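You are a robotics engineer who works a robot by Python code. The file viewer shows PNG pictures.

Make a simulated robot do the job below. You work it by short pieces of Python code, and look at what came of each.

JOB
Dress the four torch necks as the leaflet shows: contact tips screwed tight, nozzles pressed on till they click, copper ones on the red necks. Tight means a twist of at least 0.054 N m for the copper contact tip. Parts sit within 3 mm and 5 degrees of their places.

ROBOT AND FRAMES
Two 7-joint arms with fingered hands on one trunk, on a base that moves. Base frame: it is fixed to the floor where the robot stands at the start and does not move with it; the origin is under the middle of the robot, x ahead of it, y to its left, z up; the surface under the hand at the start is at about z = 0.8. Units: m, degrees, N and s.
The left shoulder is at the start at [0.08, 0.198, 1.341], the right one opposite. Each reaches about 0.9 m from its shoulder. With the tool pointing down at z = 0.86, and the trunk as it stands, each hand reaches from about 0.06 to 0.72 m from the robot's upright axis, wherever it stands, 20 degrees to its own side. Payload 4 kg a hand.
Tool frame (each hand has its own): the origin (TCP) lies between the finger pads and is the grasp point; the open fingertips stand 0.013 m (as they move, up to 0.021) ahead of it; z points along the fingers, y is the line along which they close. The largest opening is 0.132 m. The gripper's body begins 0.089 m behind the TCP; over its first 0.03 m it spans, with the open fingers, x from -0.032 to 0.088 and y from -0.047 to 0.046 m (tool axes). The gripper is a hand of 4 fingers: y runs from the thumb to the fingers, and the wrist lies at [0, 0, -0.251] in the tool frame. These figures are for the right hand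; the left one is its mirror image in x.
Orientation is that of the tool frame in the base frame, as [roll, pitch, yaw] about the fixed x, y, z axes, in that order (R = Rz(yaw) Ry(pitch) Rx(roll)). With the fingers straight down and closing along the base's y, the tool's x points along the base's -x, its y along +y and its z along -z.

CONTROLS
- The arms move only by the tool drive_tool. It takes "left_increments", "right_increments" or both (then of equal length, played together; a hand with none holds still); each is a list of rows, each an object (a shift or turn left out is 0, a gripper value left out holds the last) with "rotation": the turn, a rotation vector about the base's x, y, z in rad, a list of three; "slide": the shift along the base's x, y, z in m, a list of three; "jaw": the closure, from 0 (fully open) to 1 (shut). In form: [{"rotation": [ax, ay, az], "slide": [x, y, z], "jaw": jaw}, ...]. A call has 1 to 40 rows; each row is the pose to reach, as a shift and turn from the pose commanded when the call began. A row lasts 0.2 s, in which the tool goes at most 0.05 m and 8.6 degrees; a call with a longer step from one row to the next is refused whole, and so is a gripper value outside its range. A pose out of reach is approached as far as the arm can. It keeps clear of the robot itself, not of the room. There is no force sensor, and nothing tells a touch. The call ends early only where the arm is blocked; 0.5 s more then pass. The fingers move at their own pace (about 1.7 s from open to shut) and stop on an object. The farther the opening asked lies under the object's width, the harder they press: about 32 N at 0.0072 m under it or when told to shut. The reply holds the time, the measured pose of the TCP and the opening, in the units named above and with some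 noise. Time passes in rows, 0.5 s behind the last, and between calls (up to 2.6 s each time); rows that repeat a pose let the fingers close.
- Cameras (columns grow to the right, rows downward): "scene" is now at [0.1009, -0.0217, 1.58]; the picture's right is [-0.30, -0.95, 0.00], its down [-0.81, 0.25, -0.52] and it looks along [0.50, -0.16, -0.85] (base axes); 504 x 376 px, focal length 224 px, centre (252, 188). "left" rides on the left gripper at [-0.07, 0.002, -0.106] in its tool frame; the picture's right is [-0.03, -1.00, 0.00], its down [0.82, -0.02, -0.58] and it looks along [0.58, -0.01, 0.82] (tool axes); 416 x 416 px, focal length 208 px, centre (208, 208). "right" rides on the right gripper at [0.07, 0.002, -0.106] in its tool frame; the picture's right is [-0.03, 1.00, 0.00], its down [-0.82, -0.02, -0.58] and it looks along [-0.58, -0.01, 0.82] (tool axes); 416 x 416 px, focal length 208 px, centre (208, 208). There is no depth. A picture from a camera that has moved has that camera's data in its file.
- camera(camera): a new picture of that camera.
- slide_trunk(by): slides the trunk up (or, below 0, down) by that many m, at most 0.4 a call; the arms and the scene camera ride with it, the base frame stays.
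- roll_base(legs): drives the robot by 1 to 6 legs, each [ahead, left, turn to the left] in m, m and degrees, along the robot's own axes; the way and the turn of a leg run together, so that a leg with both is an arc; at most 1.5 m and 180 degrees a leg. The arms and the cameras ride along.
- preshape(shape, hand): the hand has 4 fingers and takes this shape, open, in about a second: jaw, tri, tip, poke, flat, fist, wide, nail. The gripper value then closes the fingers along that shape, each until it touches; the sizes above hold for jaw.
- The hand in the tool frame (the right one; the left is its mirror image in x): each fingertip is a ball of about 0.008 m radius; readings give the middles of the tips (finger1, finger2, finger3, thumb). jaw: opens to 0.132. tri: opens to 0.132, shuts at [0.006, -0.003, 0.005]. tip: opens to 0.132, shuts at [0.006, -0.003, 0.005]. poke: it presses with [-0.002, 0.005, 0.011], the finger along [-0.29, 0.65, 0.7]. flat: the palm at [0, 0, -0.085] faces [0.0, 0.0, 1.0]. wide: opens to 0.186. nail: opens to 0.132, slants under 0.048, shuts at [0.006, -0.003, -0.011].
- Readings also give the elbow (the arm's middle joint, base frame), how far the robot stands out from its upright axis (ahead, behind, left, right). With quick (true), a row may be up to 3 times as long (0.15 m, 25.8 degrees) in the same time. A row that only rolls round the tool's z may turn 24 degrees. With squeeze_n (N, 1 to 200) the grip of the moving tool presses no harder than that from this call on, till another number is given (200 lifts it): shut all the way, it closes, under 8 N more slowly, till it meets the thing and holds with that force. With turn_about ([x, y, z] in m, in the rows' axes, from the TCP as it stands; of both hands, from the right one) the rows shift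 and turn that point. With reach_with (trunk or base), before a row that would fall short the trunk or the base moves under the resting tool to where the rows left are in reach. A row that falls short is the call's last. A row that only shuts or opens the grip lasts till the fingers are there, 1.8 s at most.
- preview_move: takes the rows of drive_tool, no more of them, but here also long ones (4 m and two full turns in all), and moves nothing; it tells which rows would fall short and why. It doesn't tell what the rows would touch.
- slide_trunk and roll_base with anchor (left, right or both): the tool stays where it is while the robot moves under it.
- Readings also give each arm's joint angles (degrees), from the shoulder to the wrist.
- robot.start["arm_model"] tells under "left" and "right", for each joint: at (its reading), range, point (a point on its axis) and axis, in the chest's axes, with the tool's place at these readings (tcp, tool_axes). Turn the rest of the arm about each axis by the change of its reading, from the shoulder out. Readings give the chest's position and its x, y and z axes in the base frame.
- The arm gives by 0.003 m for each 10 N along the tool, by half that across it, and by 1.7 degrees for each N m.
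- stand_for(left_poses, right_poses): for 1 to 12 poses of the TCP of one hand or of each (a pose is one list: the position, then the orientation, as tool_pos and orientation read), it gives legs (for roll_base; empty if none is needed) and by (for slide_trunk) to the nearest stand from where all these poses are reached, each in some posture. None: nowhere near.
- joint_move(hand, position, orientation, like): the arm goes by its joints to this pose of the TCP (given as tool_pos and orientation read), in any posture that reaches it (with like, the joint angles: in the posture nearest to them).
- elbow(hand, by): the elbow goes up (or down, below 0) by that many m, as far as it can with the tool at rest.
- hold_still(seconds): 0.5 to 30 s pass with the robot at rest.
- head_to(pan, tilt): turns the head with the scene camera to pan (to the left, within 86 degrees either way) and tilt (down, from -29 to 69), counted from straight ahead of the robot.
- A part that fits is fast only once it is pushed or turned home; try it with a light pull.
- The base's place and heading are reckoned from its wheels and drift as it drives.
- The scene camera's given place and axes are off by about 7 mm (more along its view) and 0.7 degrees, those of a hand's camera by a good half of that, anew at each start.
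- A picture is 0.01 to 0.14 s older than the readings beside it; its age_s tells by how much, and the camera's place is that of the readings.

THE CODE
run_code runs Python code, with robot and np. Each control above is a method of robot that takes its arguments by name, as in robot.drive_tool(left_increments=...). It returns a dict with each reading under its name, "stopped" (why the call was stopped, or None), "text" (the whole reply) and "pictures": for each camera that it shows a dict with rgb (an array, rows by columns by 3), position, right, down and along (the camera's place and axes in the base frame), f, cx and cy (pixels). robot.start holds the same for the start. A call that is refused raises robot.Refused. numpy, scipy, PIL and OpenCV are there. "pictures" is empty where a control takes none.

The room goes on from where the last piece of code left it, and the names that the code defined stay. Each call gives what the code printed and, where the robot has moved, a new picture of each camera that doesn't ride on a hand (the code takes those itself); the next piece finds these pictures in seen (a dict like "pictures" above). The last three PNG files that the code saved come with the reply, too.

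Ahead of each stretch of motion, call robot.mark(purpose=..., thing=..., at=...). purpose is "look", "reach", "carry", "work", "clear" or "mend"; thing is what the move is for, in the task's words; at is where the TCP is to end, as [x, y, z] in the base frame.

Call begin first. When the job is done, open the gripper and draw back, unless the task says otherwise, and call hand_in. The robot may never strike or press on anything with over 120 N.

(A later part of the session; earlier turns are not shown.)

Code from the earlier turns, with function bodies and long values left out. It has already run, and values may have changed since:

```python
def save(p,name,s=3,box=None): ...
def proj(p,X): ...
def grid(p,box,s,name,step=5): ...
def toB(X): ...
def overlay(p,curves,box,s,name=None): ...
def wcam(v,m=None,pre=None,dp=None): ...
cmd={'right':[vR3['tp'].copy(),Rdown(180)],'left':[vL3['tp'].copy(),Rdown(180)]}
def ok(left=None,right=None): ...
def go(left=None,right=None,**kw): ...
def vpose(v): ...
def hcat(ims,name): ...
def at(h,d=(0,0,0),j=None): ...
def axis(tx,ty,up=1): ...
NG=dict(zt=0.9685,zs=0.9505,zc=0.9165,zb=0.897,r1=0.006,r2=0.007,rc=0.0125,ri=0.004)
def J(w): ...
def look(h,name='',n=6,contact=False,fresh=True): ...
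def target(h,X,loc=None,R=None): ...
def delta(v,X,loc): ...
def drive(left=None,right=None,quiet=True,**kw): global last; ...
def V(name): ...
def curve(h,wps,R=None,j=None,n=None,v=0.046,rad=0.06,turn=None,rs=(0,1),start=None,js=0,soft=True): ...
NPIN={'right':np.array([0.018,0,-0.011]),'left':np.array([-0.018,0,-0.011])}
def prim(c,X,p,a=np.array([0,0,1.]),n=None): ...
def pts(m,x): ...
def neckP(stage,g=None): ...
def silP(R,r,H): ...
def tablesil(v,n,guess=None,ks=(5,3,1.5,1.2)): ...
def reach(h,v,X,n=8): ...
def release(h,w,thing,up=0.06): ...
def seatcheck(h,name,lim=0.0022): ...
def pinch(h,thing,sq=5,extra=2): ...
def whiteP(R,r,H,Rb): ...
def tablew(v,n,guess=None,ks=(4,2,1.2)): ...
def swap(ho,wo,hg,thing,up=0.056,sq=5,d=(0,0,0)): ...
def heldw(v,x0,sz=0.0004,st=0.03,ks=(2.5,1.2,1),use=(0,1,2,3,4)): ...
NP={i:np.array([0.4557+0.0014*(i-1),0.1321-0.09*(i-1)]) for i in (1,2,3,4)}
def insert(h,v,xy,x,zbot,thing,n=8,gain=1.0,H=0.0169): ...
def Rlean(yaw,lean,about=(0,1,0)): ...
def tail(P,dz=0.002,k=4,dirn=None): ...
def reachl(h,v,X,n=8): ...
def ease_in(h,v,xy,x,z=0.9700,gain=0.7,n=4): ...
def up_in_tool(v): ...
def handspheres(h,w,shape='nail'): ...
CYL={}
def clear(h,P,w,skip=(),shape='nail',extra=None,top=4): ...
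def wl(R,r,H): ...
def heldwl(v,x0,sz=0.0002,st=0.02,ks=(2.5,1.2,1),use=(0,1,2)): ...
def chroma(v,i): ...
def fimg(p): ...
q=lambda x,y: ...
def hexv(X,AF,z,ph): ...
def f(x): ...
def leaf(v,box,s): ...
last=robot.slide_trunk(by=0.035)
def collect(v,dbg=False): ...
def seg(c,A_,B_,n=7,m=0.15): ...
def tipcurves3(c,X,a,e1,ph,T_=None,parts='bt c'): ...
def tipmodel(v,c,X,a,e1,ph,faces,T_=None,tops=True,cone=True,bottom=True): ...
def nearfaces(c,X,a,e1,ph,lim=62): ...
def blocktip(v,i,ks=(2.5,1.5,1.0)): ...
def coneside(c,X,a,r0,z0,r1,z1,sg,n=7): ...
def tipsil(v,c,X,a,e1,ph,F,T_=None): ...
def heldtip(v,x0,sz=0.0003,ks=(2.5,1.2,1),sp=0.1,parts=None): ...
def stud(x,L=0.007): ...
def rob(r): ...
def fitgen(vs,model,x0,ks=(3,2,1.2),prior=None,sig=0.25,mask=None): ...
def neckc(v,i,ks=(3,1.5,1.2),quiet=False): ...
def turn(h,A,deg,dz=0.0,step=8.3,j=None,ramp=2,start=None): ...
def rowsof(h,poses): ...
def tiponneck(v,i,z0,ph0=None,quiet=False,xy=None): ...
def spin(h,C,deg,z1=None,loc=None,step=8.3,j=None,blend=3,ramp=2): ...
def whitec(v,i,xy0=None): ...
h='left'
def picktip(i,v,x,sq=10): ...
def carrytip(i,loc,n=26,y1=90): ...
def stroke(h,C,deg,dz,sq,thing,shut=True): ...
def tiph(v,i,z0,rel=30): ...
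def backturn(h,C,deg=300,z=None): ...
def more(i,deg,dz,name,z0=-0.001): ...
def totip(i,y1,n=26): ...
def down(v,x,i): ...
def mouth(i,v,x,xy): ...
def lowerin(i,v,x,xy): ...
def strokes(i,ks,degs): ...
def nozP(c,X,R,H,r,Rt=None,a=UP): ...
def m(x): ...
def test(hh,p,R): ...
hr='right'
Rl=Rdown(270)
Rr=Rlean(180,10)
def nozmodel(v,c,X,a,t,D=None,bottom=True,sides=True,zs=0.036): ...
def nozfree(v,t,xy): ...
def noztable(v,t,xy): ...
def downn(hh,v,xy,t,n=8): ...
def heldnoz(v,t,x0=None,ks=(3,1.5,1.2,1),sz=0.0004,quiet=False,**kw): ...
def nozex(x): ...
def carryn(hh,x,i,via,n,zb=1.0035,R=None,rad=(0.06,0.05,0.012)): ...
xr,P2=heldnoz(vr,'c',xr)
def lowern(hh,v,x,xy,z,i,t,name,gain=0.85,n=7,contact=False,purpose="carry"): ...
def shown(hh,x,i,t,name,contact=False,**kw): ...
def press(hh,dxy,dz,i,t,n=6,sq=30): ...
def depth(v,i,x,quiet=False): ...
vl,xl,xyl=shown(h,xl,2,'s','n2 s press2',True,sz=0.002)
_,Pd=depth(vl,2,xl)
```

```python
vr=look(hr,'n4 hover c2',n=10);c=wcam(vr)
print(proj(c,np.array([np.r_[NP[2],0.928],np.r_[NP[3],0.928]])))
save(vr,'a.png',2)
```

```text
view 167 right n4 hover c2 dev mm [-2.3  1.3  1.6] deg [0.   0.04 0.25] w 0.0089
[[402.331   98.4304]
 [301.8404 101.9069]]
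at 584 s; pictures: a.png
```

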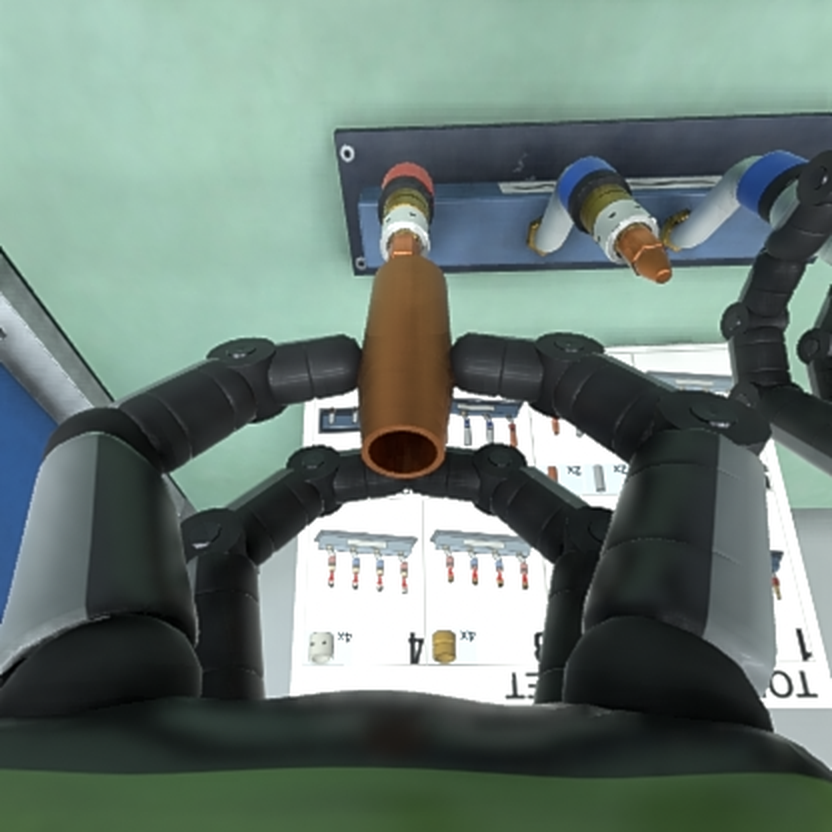

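```python
xy2=NP[2].copy()
vc=chroma(vr,2)
m=lambda x:[(vc,prim(c,np.r_[x,0],('arc',NG['rc'],NG['zb'],-72,72),n=24),-1)]
q,sd,e,E=fitgen(None,m,NP[2],ks=(4,2,1.2));print(q,e)
cur=[prim(c,np.r_[q,0],('arc',r_,z_,-80,80),n=14) for r_,z_ in ((0.0129,NG['zb']),(0.013,0.920),(0.013,0.9283),(0.0122,0.9283),(0.0122,0.931))]
hcat([grid(vr,(360,65,416,135),12,None),overlay(vr,cur,(360,65,416,135),12)],'a.png')
```

```text
[0.4581 0.0412] 0.14038257155645747
at 584 s; pictures: a.png
```

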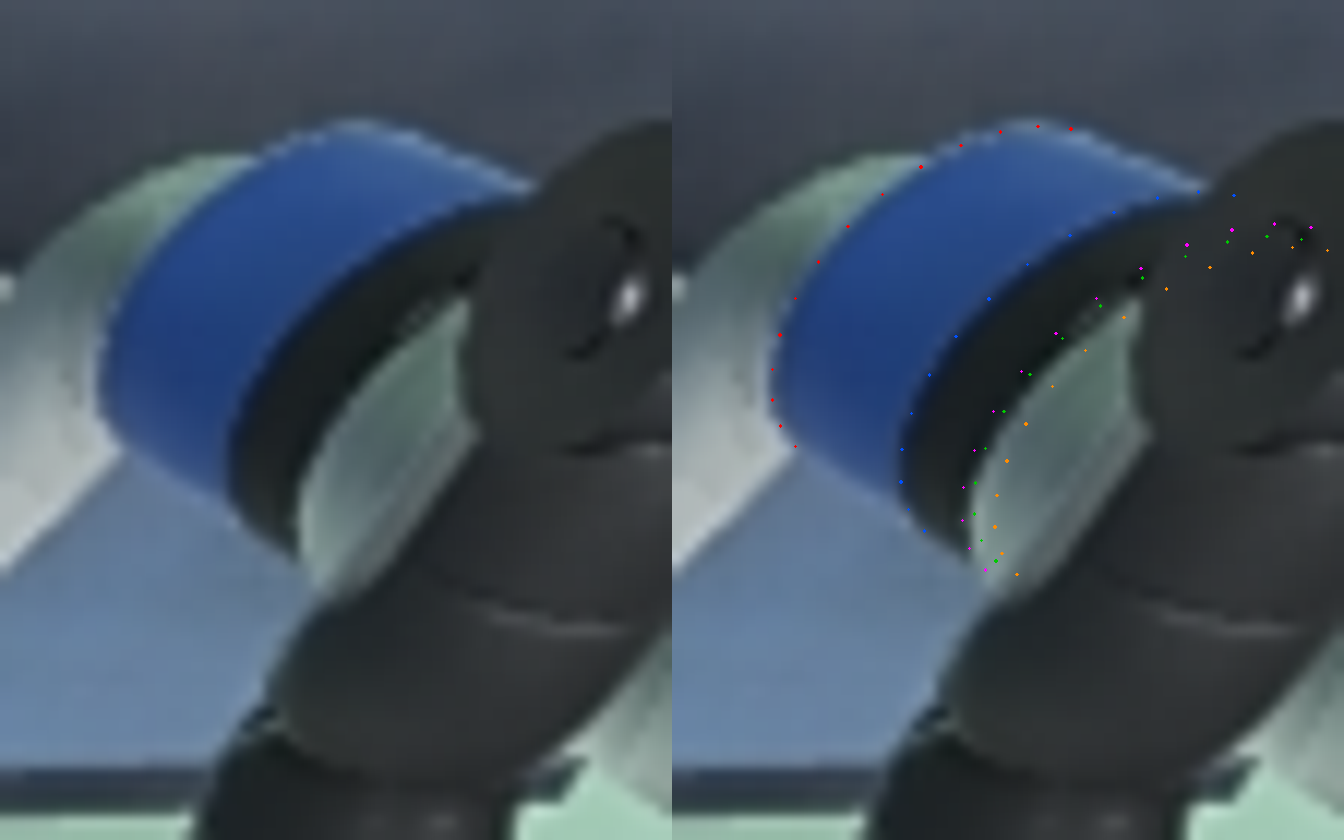

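```python
def pull(hh,dz,i,t,n=5,dxy=(0,0)):
    robot.mark(purpose="work",thing=f"{'steel' if t=='s' else 'copper'} nozzle on neck {i}: light pull",at=toB(cmd[hh][0]+[0,0,dz]).tolist())
    go(**{hh:curve(hh,[cmd[hh][0]+np.r_[dxy,dz]],n=n,soft=True)})
def foot(v,i,show=None,box=None):
    """height of the nozzle's lower edge, from the band between collar and nozzle"""
    c=wcam(v);vc=chroma(v,i)
    m=lambda x:[(vc,prim(c,np.r_[x,0],('arc',NG['rc'],NG['zb'],-72,72),n=24),-1)]
    q,sd,e,E=fitgen(None,m,NP[i],ks=(4,2,1.2))
    m2=lambda x:[(v,prim(c,np.r_[q,0],('arc',0.01224,x[0],-45,45),n=16),1)]
    z,sd,e2,E=fitgen(None,m2,[0.9288],ks=(3,2,1.2));print(v['name'],'neck',i,'foot over ring mm',round((z[0]-0.9283)*1000,2),'rms',round(e2,2),'n',E[0][2].sum())
    return z[0],np.vstack([pts(m,q),pts(m2,z)])
foot(vr,2);foot(V('n2 s press1'),2);foot(V('n2 s press2'),2);foot(V('n2 s brass'),2)
pull(h,0.013,2,'s')
vl=look(h,'n2 s pull',contact=True);vr=look(hr,'n4 hover c3',n=10)
z,Pf=foot(vl,2);z,Pg=foot(vr,2)
hcat([grid(V('n2 s press2'),(170,105,250,235),6,None),overlay(vl,[Pf],(170,105,250,235),6),overlay(vr,[Pg],(360,65,416,135),10)],'a.png')
```

```text
n4 hover c2 neck 2 foot over ring mm 3.19 rms 0.34 n 10
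n2 s press1 neck 2 foot over ring mm -3.78 rms 0.19 n 9
n2 s press2 neck 2 foot over ring mm -10.88 rms 0.41 n 14
n2 s brass neck 2 foot over ring mm -11.17 rms 0.49 n 11
t 585.3 chest [ 0.0058 -0.0033  1.4158] {'left': [-24.4, -7.1, 46.1, 73.2, 121.1, 146.4, -34.3]}
view 168 left n2 s pull dev mm [ 1.3 -0.7 -0.6] deg [-0.25  0.04  0.13] w 0.0057
view 169 right n4 hover c3 dev mm [-0.1  1.5  0.8] deg [0.   0.13 0.21] w 0.0089
n2 s pull neck 2 foot over ring mm -10.82 rms 0.33 n 12
n4 hover c3 neck 2 foot over ring mm 3.78 rms 0.37 n 13
at 585 s; pictures: scene, a.png
```

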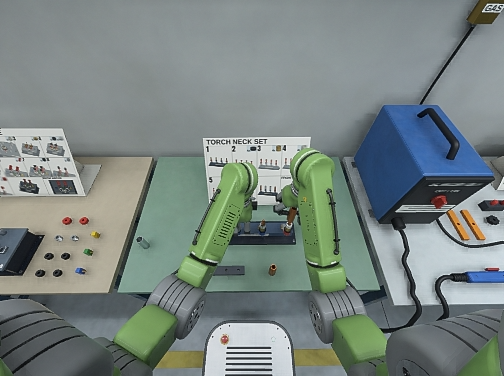

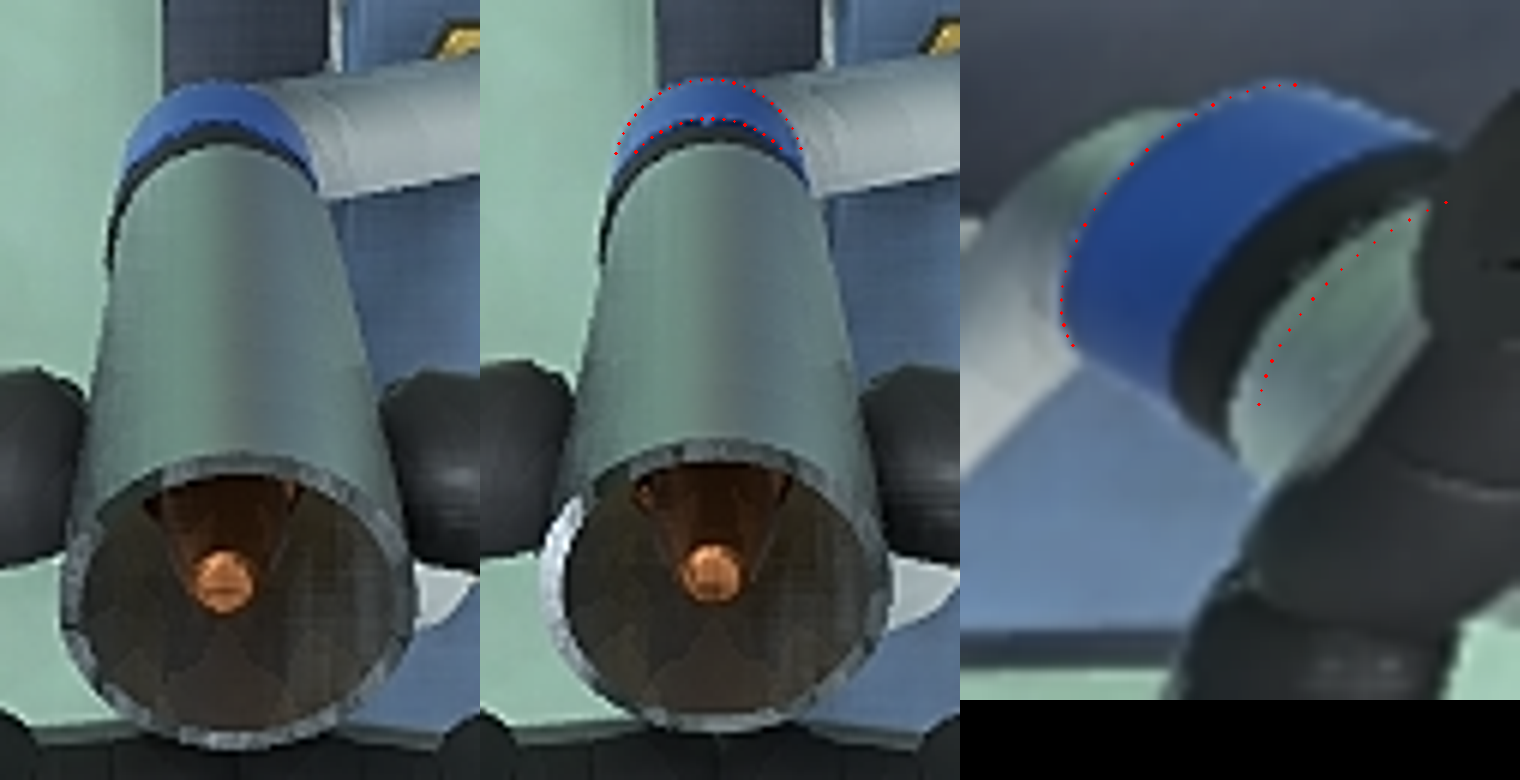

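```python
def foot(v,i,t='s',a=45):
    c=wcam(v);vc=chroma(v,i)
    m=lambda x:[(vc,prim(c,np.r_[x,0],('arc',NG['rc'],NG['zb'],-72,72),n=24),-1)]
    q,sd,e,E=fitgen(None,m,NP[i],ks=(4,2,1.2))
    m2=lambda x:[(v,prim(c,np.r_[q,0],('arc',0.01224,x[0],-a,a),n=16),-1)]
    z,sd,e2,E=fitgen(None,m2,[0.9288],ks=(3,2,1.2));print(v['name'],'neck',i,'foot over ring mm',round((z[0]-0.9283)*1000,2),'rms',round(e2,2),'n',E[0][2].sum())
    return z[0],np.vstack([pts(m,q),pts(m2,z)])
for n in ('n2 s brass','n2 s press1','n2 s press2','n2 s pull','n4 hover c2','n4 hover c3'): foot(V(n),2)
pull(h,0.0025,2,'s',n=3)
vl=look(h,'n2 s pull2',contact=True);vr=look(hr,'n4 hover c4',n=10)
z,Pf=foot(vl,2);z,Pg=foot(vr,2)
hcat([grid(V('n2 s pull'),(170,105,250,235),6,None),overlay(vl,[Pf],(170,105,250,235),6),overlay(vr,[Pg],(360,65,416,135),10)],'a.png')
```

```text
n2 s brass neck 2 foot over ring mm 6.61 rms 0.48 n 14
n2 s press1 neck 2 foot over ring mm 0.09 rms 0.29 n 11
n2 s press2 neck 2 foot over ring mm -0.63 rms 0.45 n 14
n2 s pull neck 2 foot over ring mm -0.38 rms 0.52 n 15
n4 hover c2 neck 2 foot over ring mm 1.0 rms 0.43 n 14
n4 hover c3 neck 2 foot over ring mm 1.29 rms 0.36 n 13
t 586.1 chest [ 0.006  -0.0028  1.4159] {'left': [-24.4, -7.2, 46.3, 73.3, 121.1, 146.6, -34.4]}
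view 170 left n2 s pull2 dev mm [-0.3 -1.3 -1.6] deg [-0.43 -0.05  0.1 ] w 0.0053
view 171 right n4 hover c4 dev mm [-0.1  2.   0.8] deg [-0.01  0.14  0.22] w 0.0089
n2 s pull2 neck 2 foot over ring mm -0.47 rms 0.47 n 15
n4 hover c4 neck 2 foot over ring mm 1.42 rms 0.42 n 15
at 586 s; pictures: scene, a.png
```

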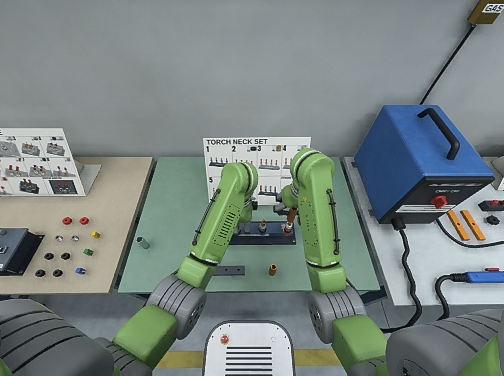

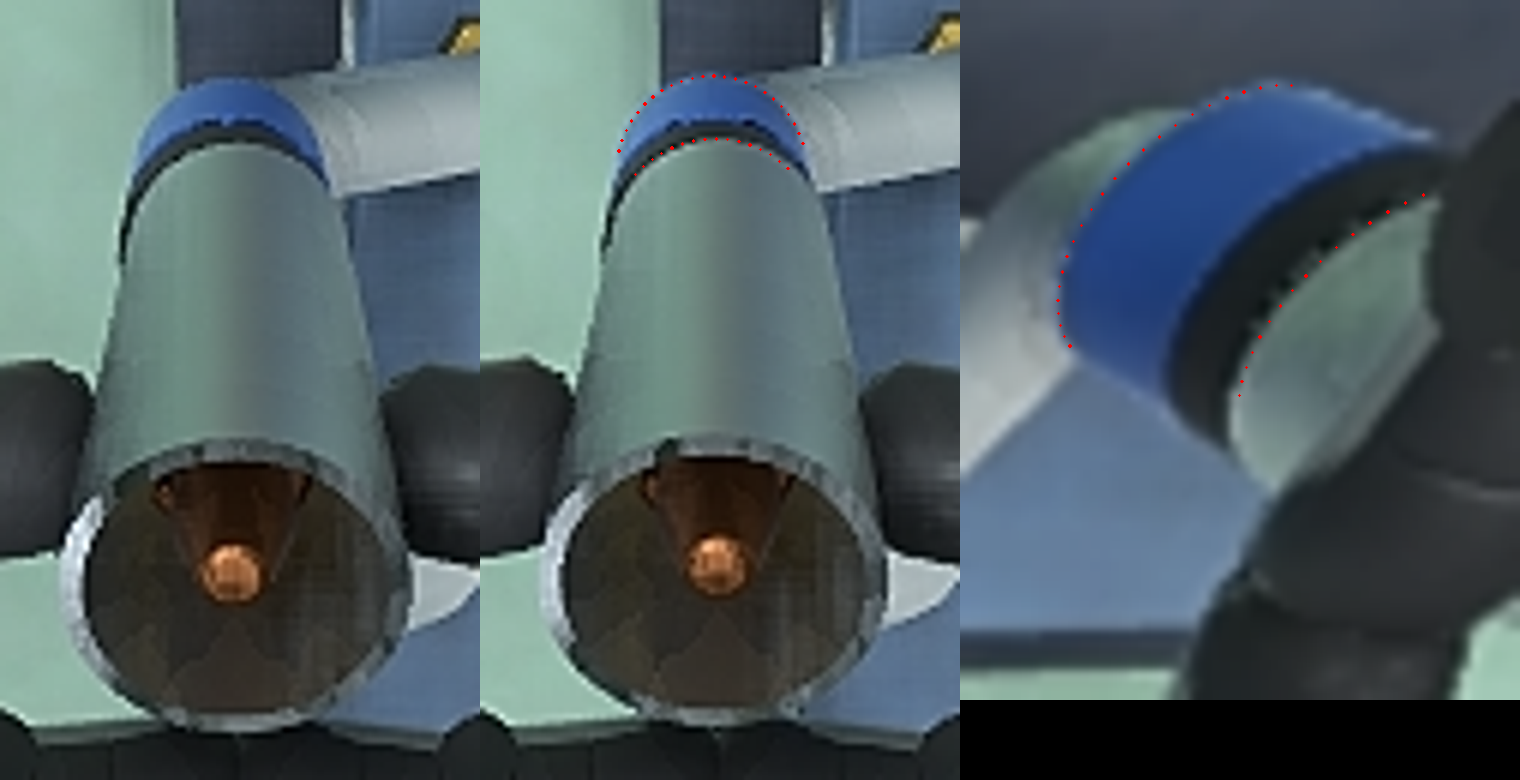

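```python
CYL['noz2']=(NP[2],0.0125,0.928,0.9995)
xr,P2=heldnoz(vr,'c',xr);xyr,Q2=neckc(vr,4)
tl=target(h,np.r_[CYL['sn1'][0],0.893],NPIN[h],Rl);p=cmd[h][0]
PL=curve(h,[p+[0,0,0.05],np.r_[0.45,0.24,1.02],tl+[0,0,0.05],tl],rad=[0.018,0.1,0.04],n=20,soft=False)
PL=curve(h,[p+[0,0,0.05],np.r_[0.45,0.24,1.02],tl+[0,0,0.05],tl],rad=[0.018,0.1,0.04],n=21,soft=True)
d=delta(vr,np.r_[xyr,0.970],xr[:3]);d[:2]*=0.9;q=cmd[hr][0];print(d*1000)
PR=[at(hr)]*12+curve(hr,[q+np.r_[d[:2],-0.006],q+d],n=9,soft=False,rad=0.004)
c1=clear(h,PL,0.036);print(max(np.linalg.norm(a[0]-b[0]) for a,b in zip(PL[1:],PL[:-1])))
assert c1>0.003 and ok(PL,PR)
release(h,0.036,'steel nozzle on neck 2',0.05)
robot.mark(purpose="reach",thing="second steel nozzle; copper nozzle down over tip 4",at=toB(tl-[0,0,0.04]).tolist())
go(PL,PR)
vr,xr,xyr=shown(hr,xr,4,'c','n4 c mouth')
vl=look(h,'sn1 hover');xs,P1=noztable(vl,'s',CYL['sn1'][0]);overlay(vl,[P1],(130,70,290,250),4.5,'b.png')
```

```text
n4 hover c4 bottom in tool [25.3   1.56 30.5 ] sd [0.15 0.08 0.19] world tilt deg [ 1.41 -0.36] rms 0.23
neck 4 vs map [-0.31  0.08] rms 0.12 in tool [31.3  -0.93 65.39]
[  0.0791  -2.2178 -33.8998]
clear left [('noz2', np.float64(4.9), 0), ('tip2', np.float64(10.8), 0), ('stack2', np.float64(14.8), 0), ('sn1', np.float64(16.5), 20)]
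0.038450850843551126
t 587.7 chest [ 0.005  -0.0035  1.4151] {'left': [-24.4, -7.2, 46.7, 73.0, 120.6, 147.0, -34.8]}
t 593.1 chest [ 0.0046 -0.0015  1.4151] {'left': [28.2, -9.0, 42.8, 63.8, 139.1, 120.3, -69.1], 'right': [-9.9, -6.2, 30.5, 99.9, 114.4, 152.3, 35.0]}
view 172 right n4 c mouth dev mm [-0.3  2.3  0.7] deg [0.01 0.09 0.21] w 0.0088
n4 c mouth bottom in tool [24.6   1.55 30.81] sd [0.09 0.07 0.19] world tilt deg [ 1.14 -0.4 ] rms 0.21
neck 4 vs map [0.11 0.35] rms 0.1 in tool [25.07  1.39 32.03]
bottom z 0.9698 off axis mm [0.25 0.16] cmd z 1.0034
view 173 left sn1 hover dev mm [ 0.7 -0.6 -0.3] deg [-0.29 -0.02  0.1 ] w 0.0366
s [440.17 407.5   -0.14] rms 0.17 grip pt in tool [-20.86   0.24  30.77]
at 593 s; pictures: scene, a.png, b.png
```

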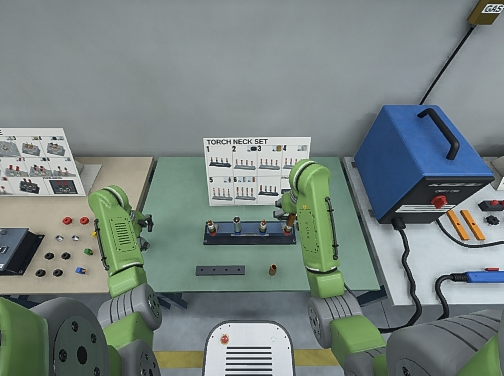

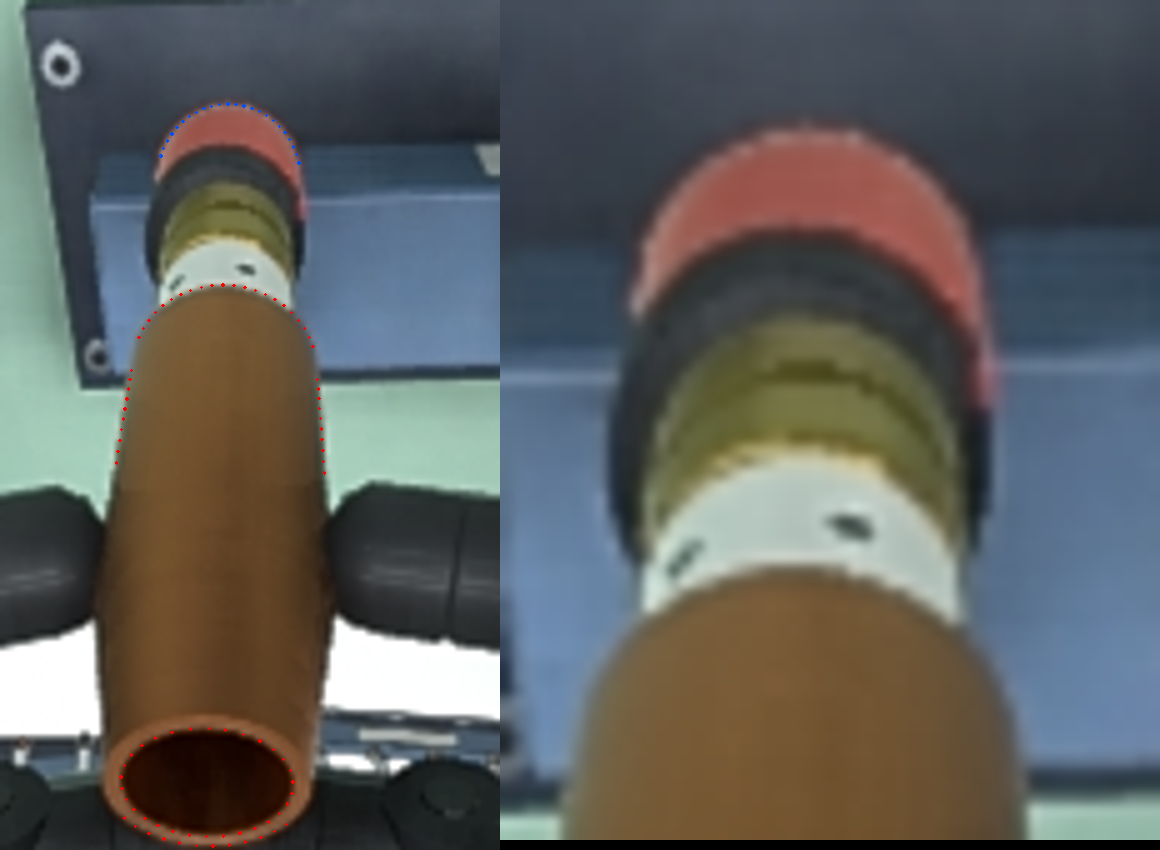

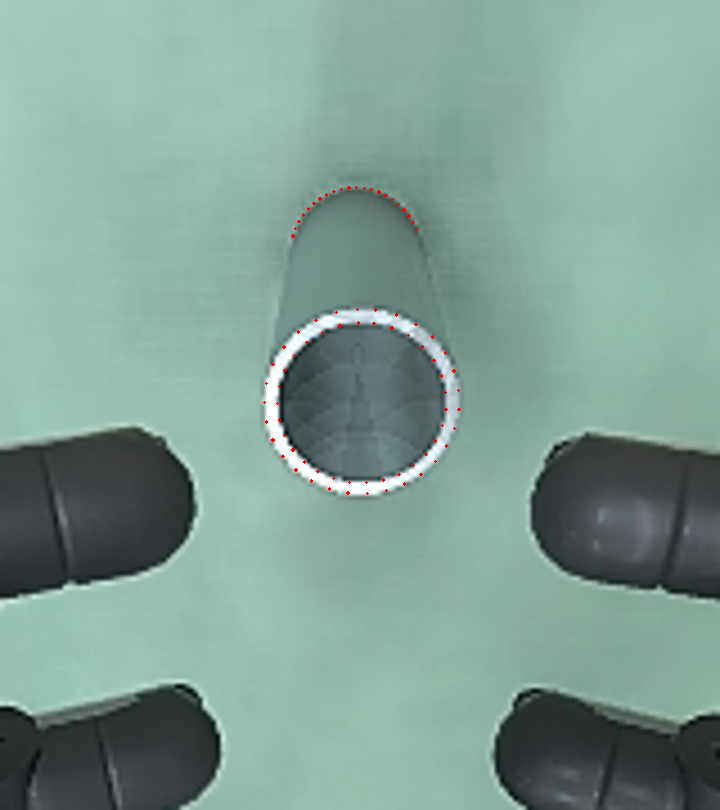

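```python
def slide(hh,v,x,xy,z,i,t,name,gain=0.8,n=9):
    tp,tRm=vpose(v);a=tRm@axis(x[3],x[4],-1);d=delta(v,np.r_[xy,z],x[:3]);d[:2]*=gain;p=cmd[hh][0];dr=-a[:2]*0.025;print('d',(d*1000).round(2),'drift',(dr*1000).round(2))
    s=0.4*np.arange(1,n+1)/n+0.6*(1-np.cos(np.pi*np.arange(1,n+1)/n))/2
    P=[(p+np.r_[d[:2]+dr*u*u,d[2]*u],cmd[hh][1],None) for k,u in enumerate(s)]
    robot.mark(purpose="carry",thing=f"{'steel' if t=='s' else 'copper'} nozzle on neck {i}",at=toB(P[-1][0]).tolist())
    go(**{hh:P})
    return shown(hh,x,i,t,name,True)
vr,xr,xyr=slide(hr,vr,xr,xyr,0.938,4,'c','n4 c brass');_=foot(vr,4)
```

```text
d [ -0.2   -0.13 -31.78] drift [-0.5   0.17]
t 595.2 chest [ 0.0043 -0.001   1.4152] {'right': [-9.7, -4.6, 22.8, 101.9, 122.2, 142.8, 42.8]}
view 174 right n4 c brass dev mm [-1.6  0.9  1.7] deg [0.03 0.08 0.21] w 0.0088
n4 c brass bottom in tool [25.02  2.09 30.52] sd [0.13 0.09 0.2 ] world tilt deg [ 1.28 -1.04] rms 0.28
neck 4 vs map [-0.85  0.59] rms 0.09 in tool [18.6   2.08  2.23]
bottom z 0.9395 off axis mm [-1.47  0.04] cmd z 0.9717
n4 c brass neck 4 foot over ring mm -0.44 rms 0.28 n 13
at 595 s; pictures: scene, a.png
```

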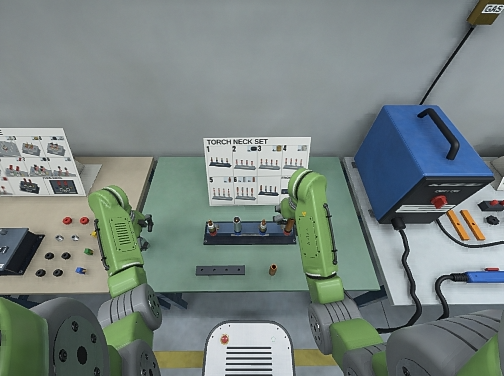

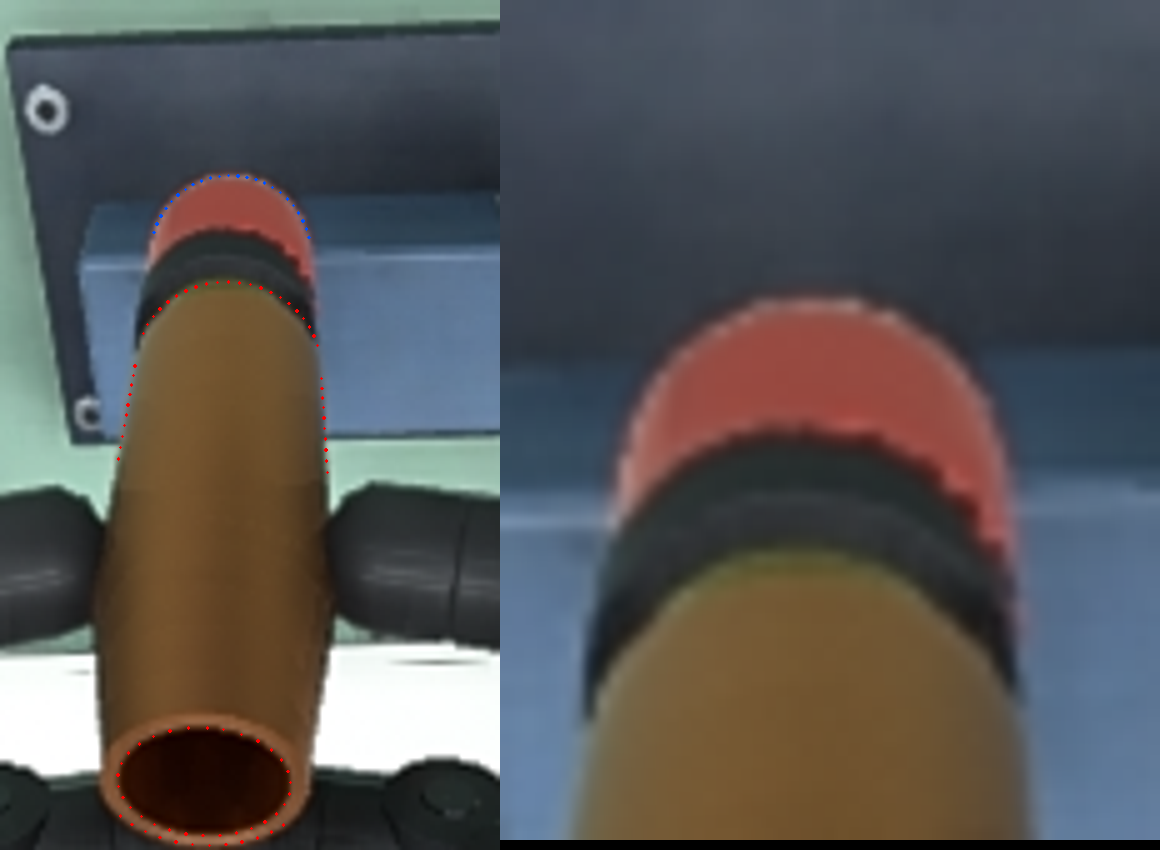

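```python
press(hr,[-0.0002,0.0006],0.017,4,'c',n=8)
vr,xr,xyr=shown(hr,xr,4,'c','n4 c press',True,sz=0.001);_=foot(vr,4);print(last['right_fingertips'])
```

```text
t 597.3 chest [ 0.0014 -0.0014  1.4153] {'right': [-9.7, -3.7, 20.7, 101.4, 124.7, 139.6, 45.2]}
view 175 right n4 c press dev mm [-1.2  0.4  9.6] deg [0.02 0.06 0.22] w 0.0071
n4 c press bottom in tool [24.66  1.77 29.78] sd [0.09 0.07 0.23] world tilt deg [1.22 0.52] rms 0.16
neck 4 vs map [-0.81  0.41] rms 0.11 in tool [17.24  1.79 -6.75]
bottom z 0.9312 off axis mm [-1.03  0.02] cmd z 0.9547
n4 c press neck 4 foot over ring mm 1.12 rms 0.12 n 15
[[0.0179, 0.02, -0.0112], [-0.0179, 0.0052, -0.0102], [-0.0186, -0.0045, -0.0118], [0.0182, -0.0164, -0.0114]]
at 597 s; pictures: scene, a.png
```

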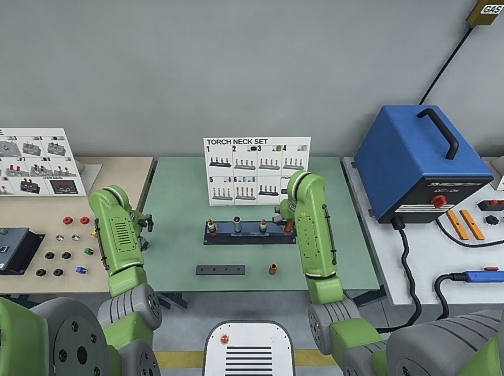

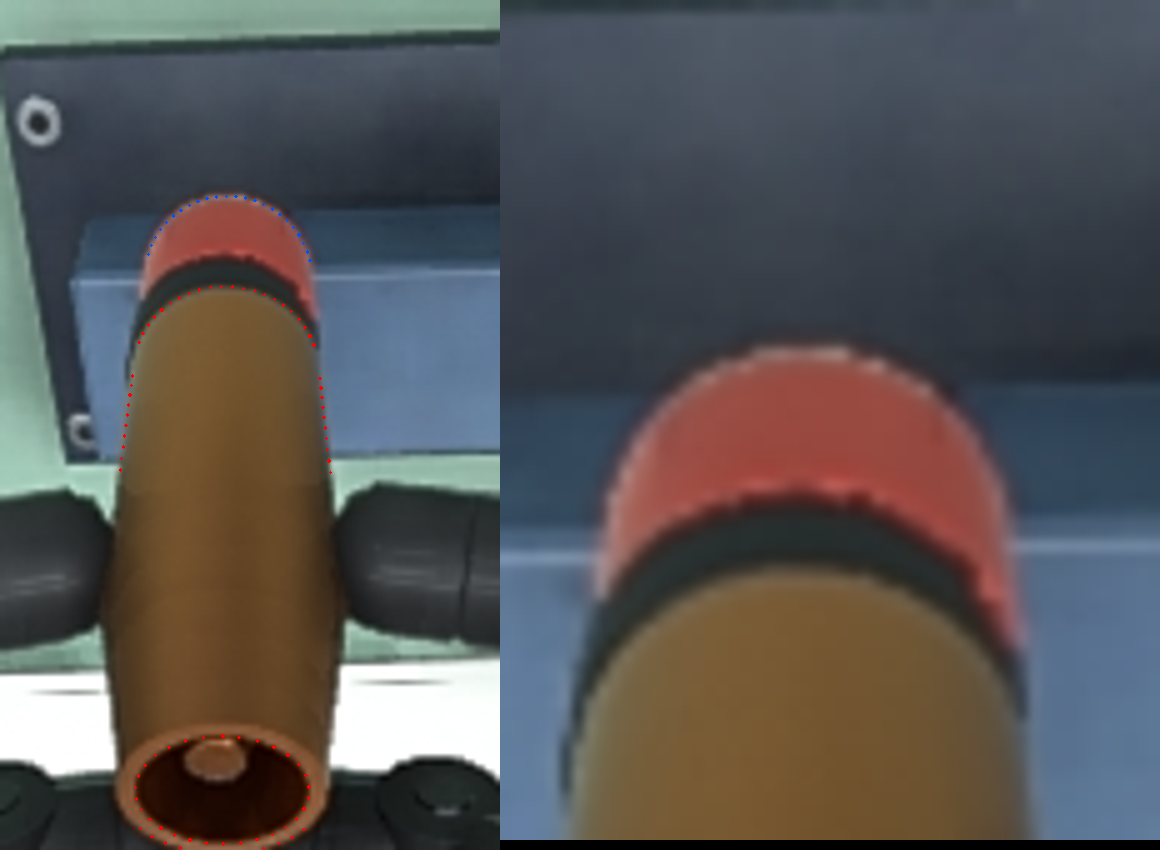

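```python
pull(hr,0.0148,4,'c',n=6)
vr,xr,xyr=shown(hr,xr,4,'c','n4 c pull',True,sz=0.001);_=foot(vr,4);print(last['right_fingertips'])
```

```text
t 598.7 chest [ 0.0056 -0.0031  1.4156] {'right': [-9.9, -4.4, 21.6, 102.0, 123.7, 140.7, 44.5]}
view 176 right n4 c pull dev mm [-0.5  0.5 -3.7] deg [-0.06  0.02  0.25] w 0.0046
n4 c pull bottom in tool [25.59  1.99 31.41] sd [0.1  0.08 0.22] world tilt deg [ 2.63 -0.04] rms 0.21
neck 4 vs map [-1.03  0.66] rms 0.07 in tool [18.39  1.92 -5.48]
bottom z 0.9309 off axis mm [-0.72  0.05] cmd z 0.9695
n4 c pull neck 4 foot over ring mm 1.89 rms 0.26 n 15
[[0.0182, 0.0182, -0.01], [-0.0179, 0.0052, -0.0102], [-0.0186, -0.0045, -0.0118], [0.0181, -0.0159, -0.01]]
at 599 s; pictures: scene, a.png
```

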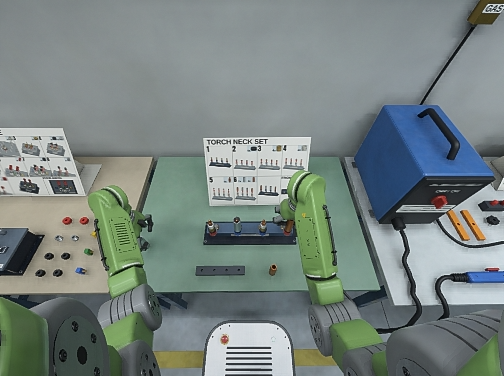

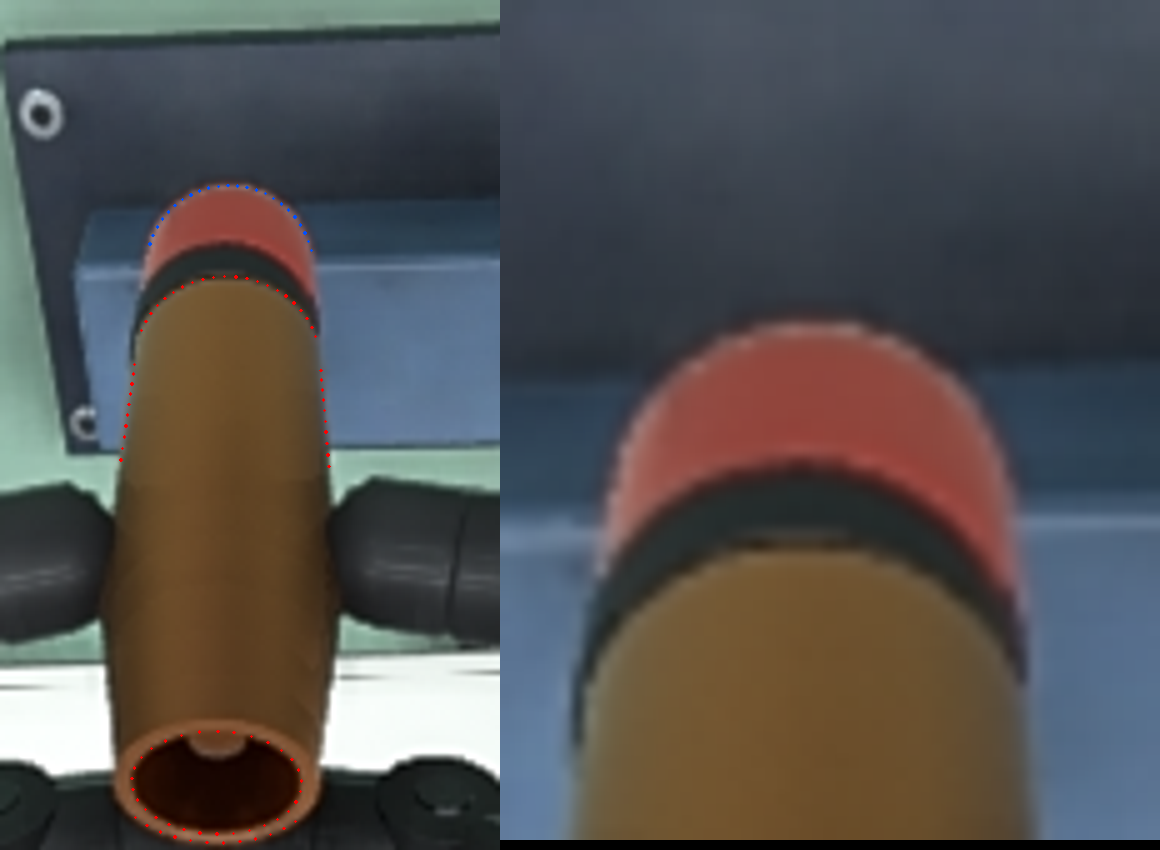

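```python
PL=downn(h,vl,xs[:2],'s')
q=cmd[hr][0]
PR=[(q+[-0.0008,0,-0.003],Rr,None),(q+[-0.0012,0,-0.0055],Rr,None),(q+[-0.0012,0,-0.006],Rr,None)]
robot.mark(purpose="reach",thing="second steel nozzle; copper nozzle on neck 4 set straight",at=toB(PL[-1][0]).tolist())
go(PL,PR)
vr,xr,xyr=shown(hr,xr,4,'c','n4 c neutral',True,sz=0.001);_=foot(vr,4)
vl=look(h,'sn1 at');xs,P1=noztable(vl,'s',xs[:2]);overlay(vl,[P1],(140,110,280,260),5,'b.png')
```

```text
left d [ -0.5   2.3 -41.6]
t 600.7 chest [ 0.0036 -0.0021  1.4154] {'left': [28.6, -5.8, 36.2, 61.0, 144.0, 111.3, -64.6], 'right': [-9.8, -4.2, 21.3, 101.9, 124.1, 140.3, 44.7]}
view 177 right n4 c neutral dev mm [0.2 0.6 2. ] deg [-0.09 -0.03  0.25] w 0.0047
n4 c neutral bottom in tool [25.11  1.97 31.25] sd [0.1  0.07 0.22] world tilt deg [1.99 0.04] rms 0.2
neck 4 vs map [-1.02  0.61] rms 0.11 in tool [17.83  1.81 -5.76]
bottom z 0.9308 off axis mm [-0.74  0.12] cmd z 0.9635
n4 c neutral neck 4 foot over ring mm 1.73 rms 0.26 n 13
view 178 left sn1 at dev mm [ 0.3 -0.9  0.6] deg [-0.25 -0.    0.24] w 0.0366
s [440.27 407.69  -0.99] rms 0.28 grip pt in tool [-18.9   -0.63  -9.5 ]
at 601 s; pictures: scene, a.png, b.png
```

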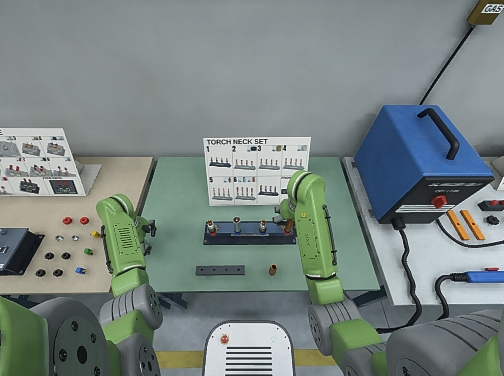

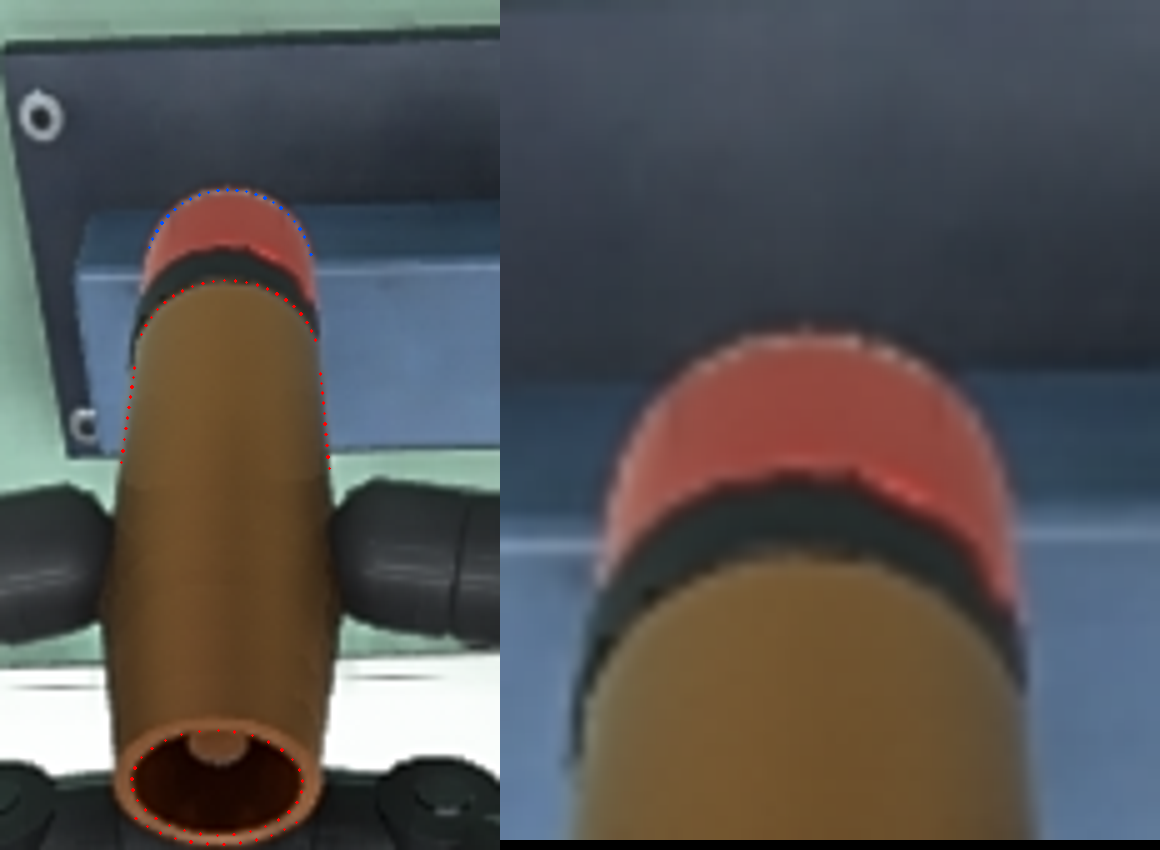

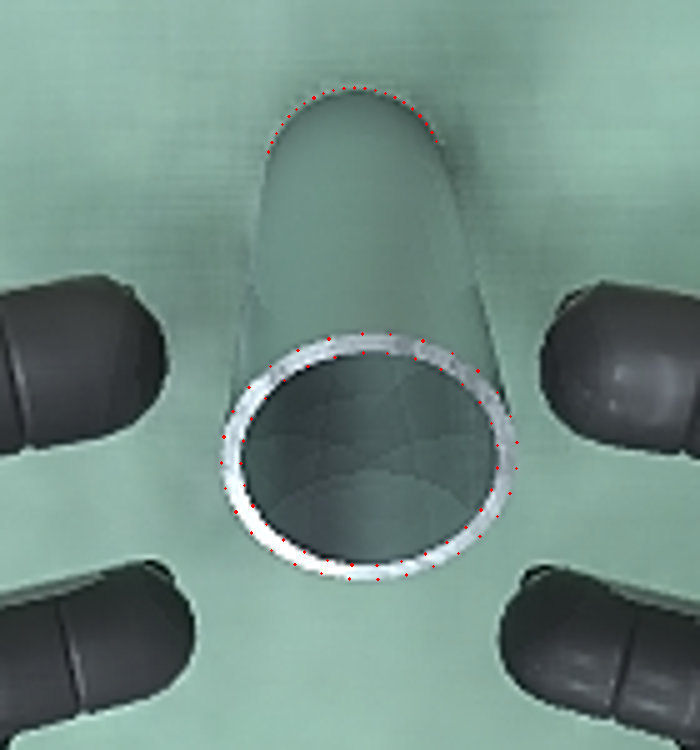

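```python
robot.mark(purpose="reach",thing="second steel nozzle; right hand lets go of the copper nozzle",at=toB(cmd[h][0]).tolist())
r=drive([at(h,j=1.0),at(h),at(h),at(h)],[at(hr,j=J(0.036))],squeeze_n=10);print(r['left_fingertips'])
CYL['noz4']=(NP[4],0.0125,0.928,1.001)
vr,xr,xyr=shown(hr,xr,4,'c','n4 c free',False,sz=0.001);_=foot(vr,4)
vl=look(h,'sn1 grip');xl,P1=heldnoz(vl,'s');overlay(vl,[P1],(140,110,280,260),5,'b.png')
```

```text
t 602.8 chest [ 0.0056 -0.0017  1.4147] {'left': [28.5, -5.9, 36.2, 61.1, 144.0, 111.2, -64.5], 'right': [-9.9, -4.3, 21.1, 102.0, 124.3, 139.9, 45.1]}
[[-0.0182, 0.0173, -0.0115], [0.0179, 0.0055, -0.0119], [0.0183, -0.0064, -0.0122], [-0.0194, -0.0179, -0.0113]]
view 179 right n4 c free dev mm [0.1 0.8 0.3] deg [-0.13  0.11  0.21] w 0.0368
n4 c free bottom in tool [25.34  1.51 31.28] sd [0.47 0.11 0.37] world tilt deg [ 5.2  -0.24] rms 0.28
neck 4 vs map [-0.1  -0.04] rms 0.09 in tool [16.51  1.27 -7.28]
bottom z 0.929 off axis mm [-2.07  0.21] cmd z 0.9635
n4 c free neck 4 foot over ring mm 2.14 rms 0.24 n 11
view 180 left sn1 grip dev mm [ 0.2 -1.2 -0.1] deg [-0.31 -0.03  0.2 ] w 0.0103
sn1 grip bottom in tool [-19.09  -0.33  39.63] sd [0.09 0.12 0.15] world tilt deg [-0.29  0.19] rms 0.17
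at 603 s; pictures: scene, a.png, b.png
```

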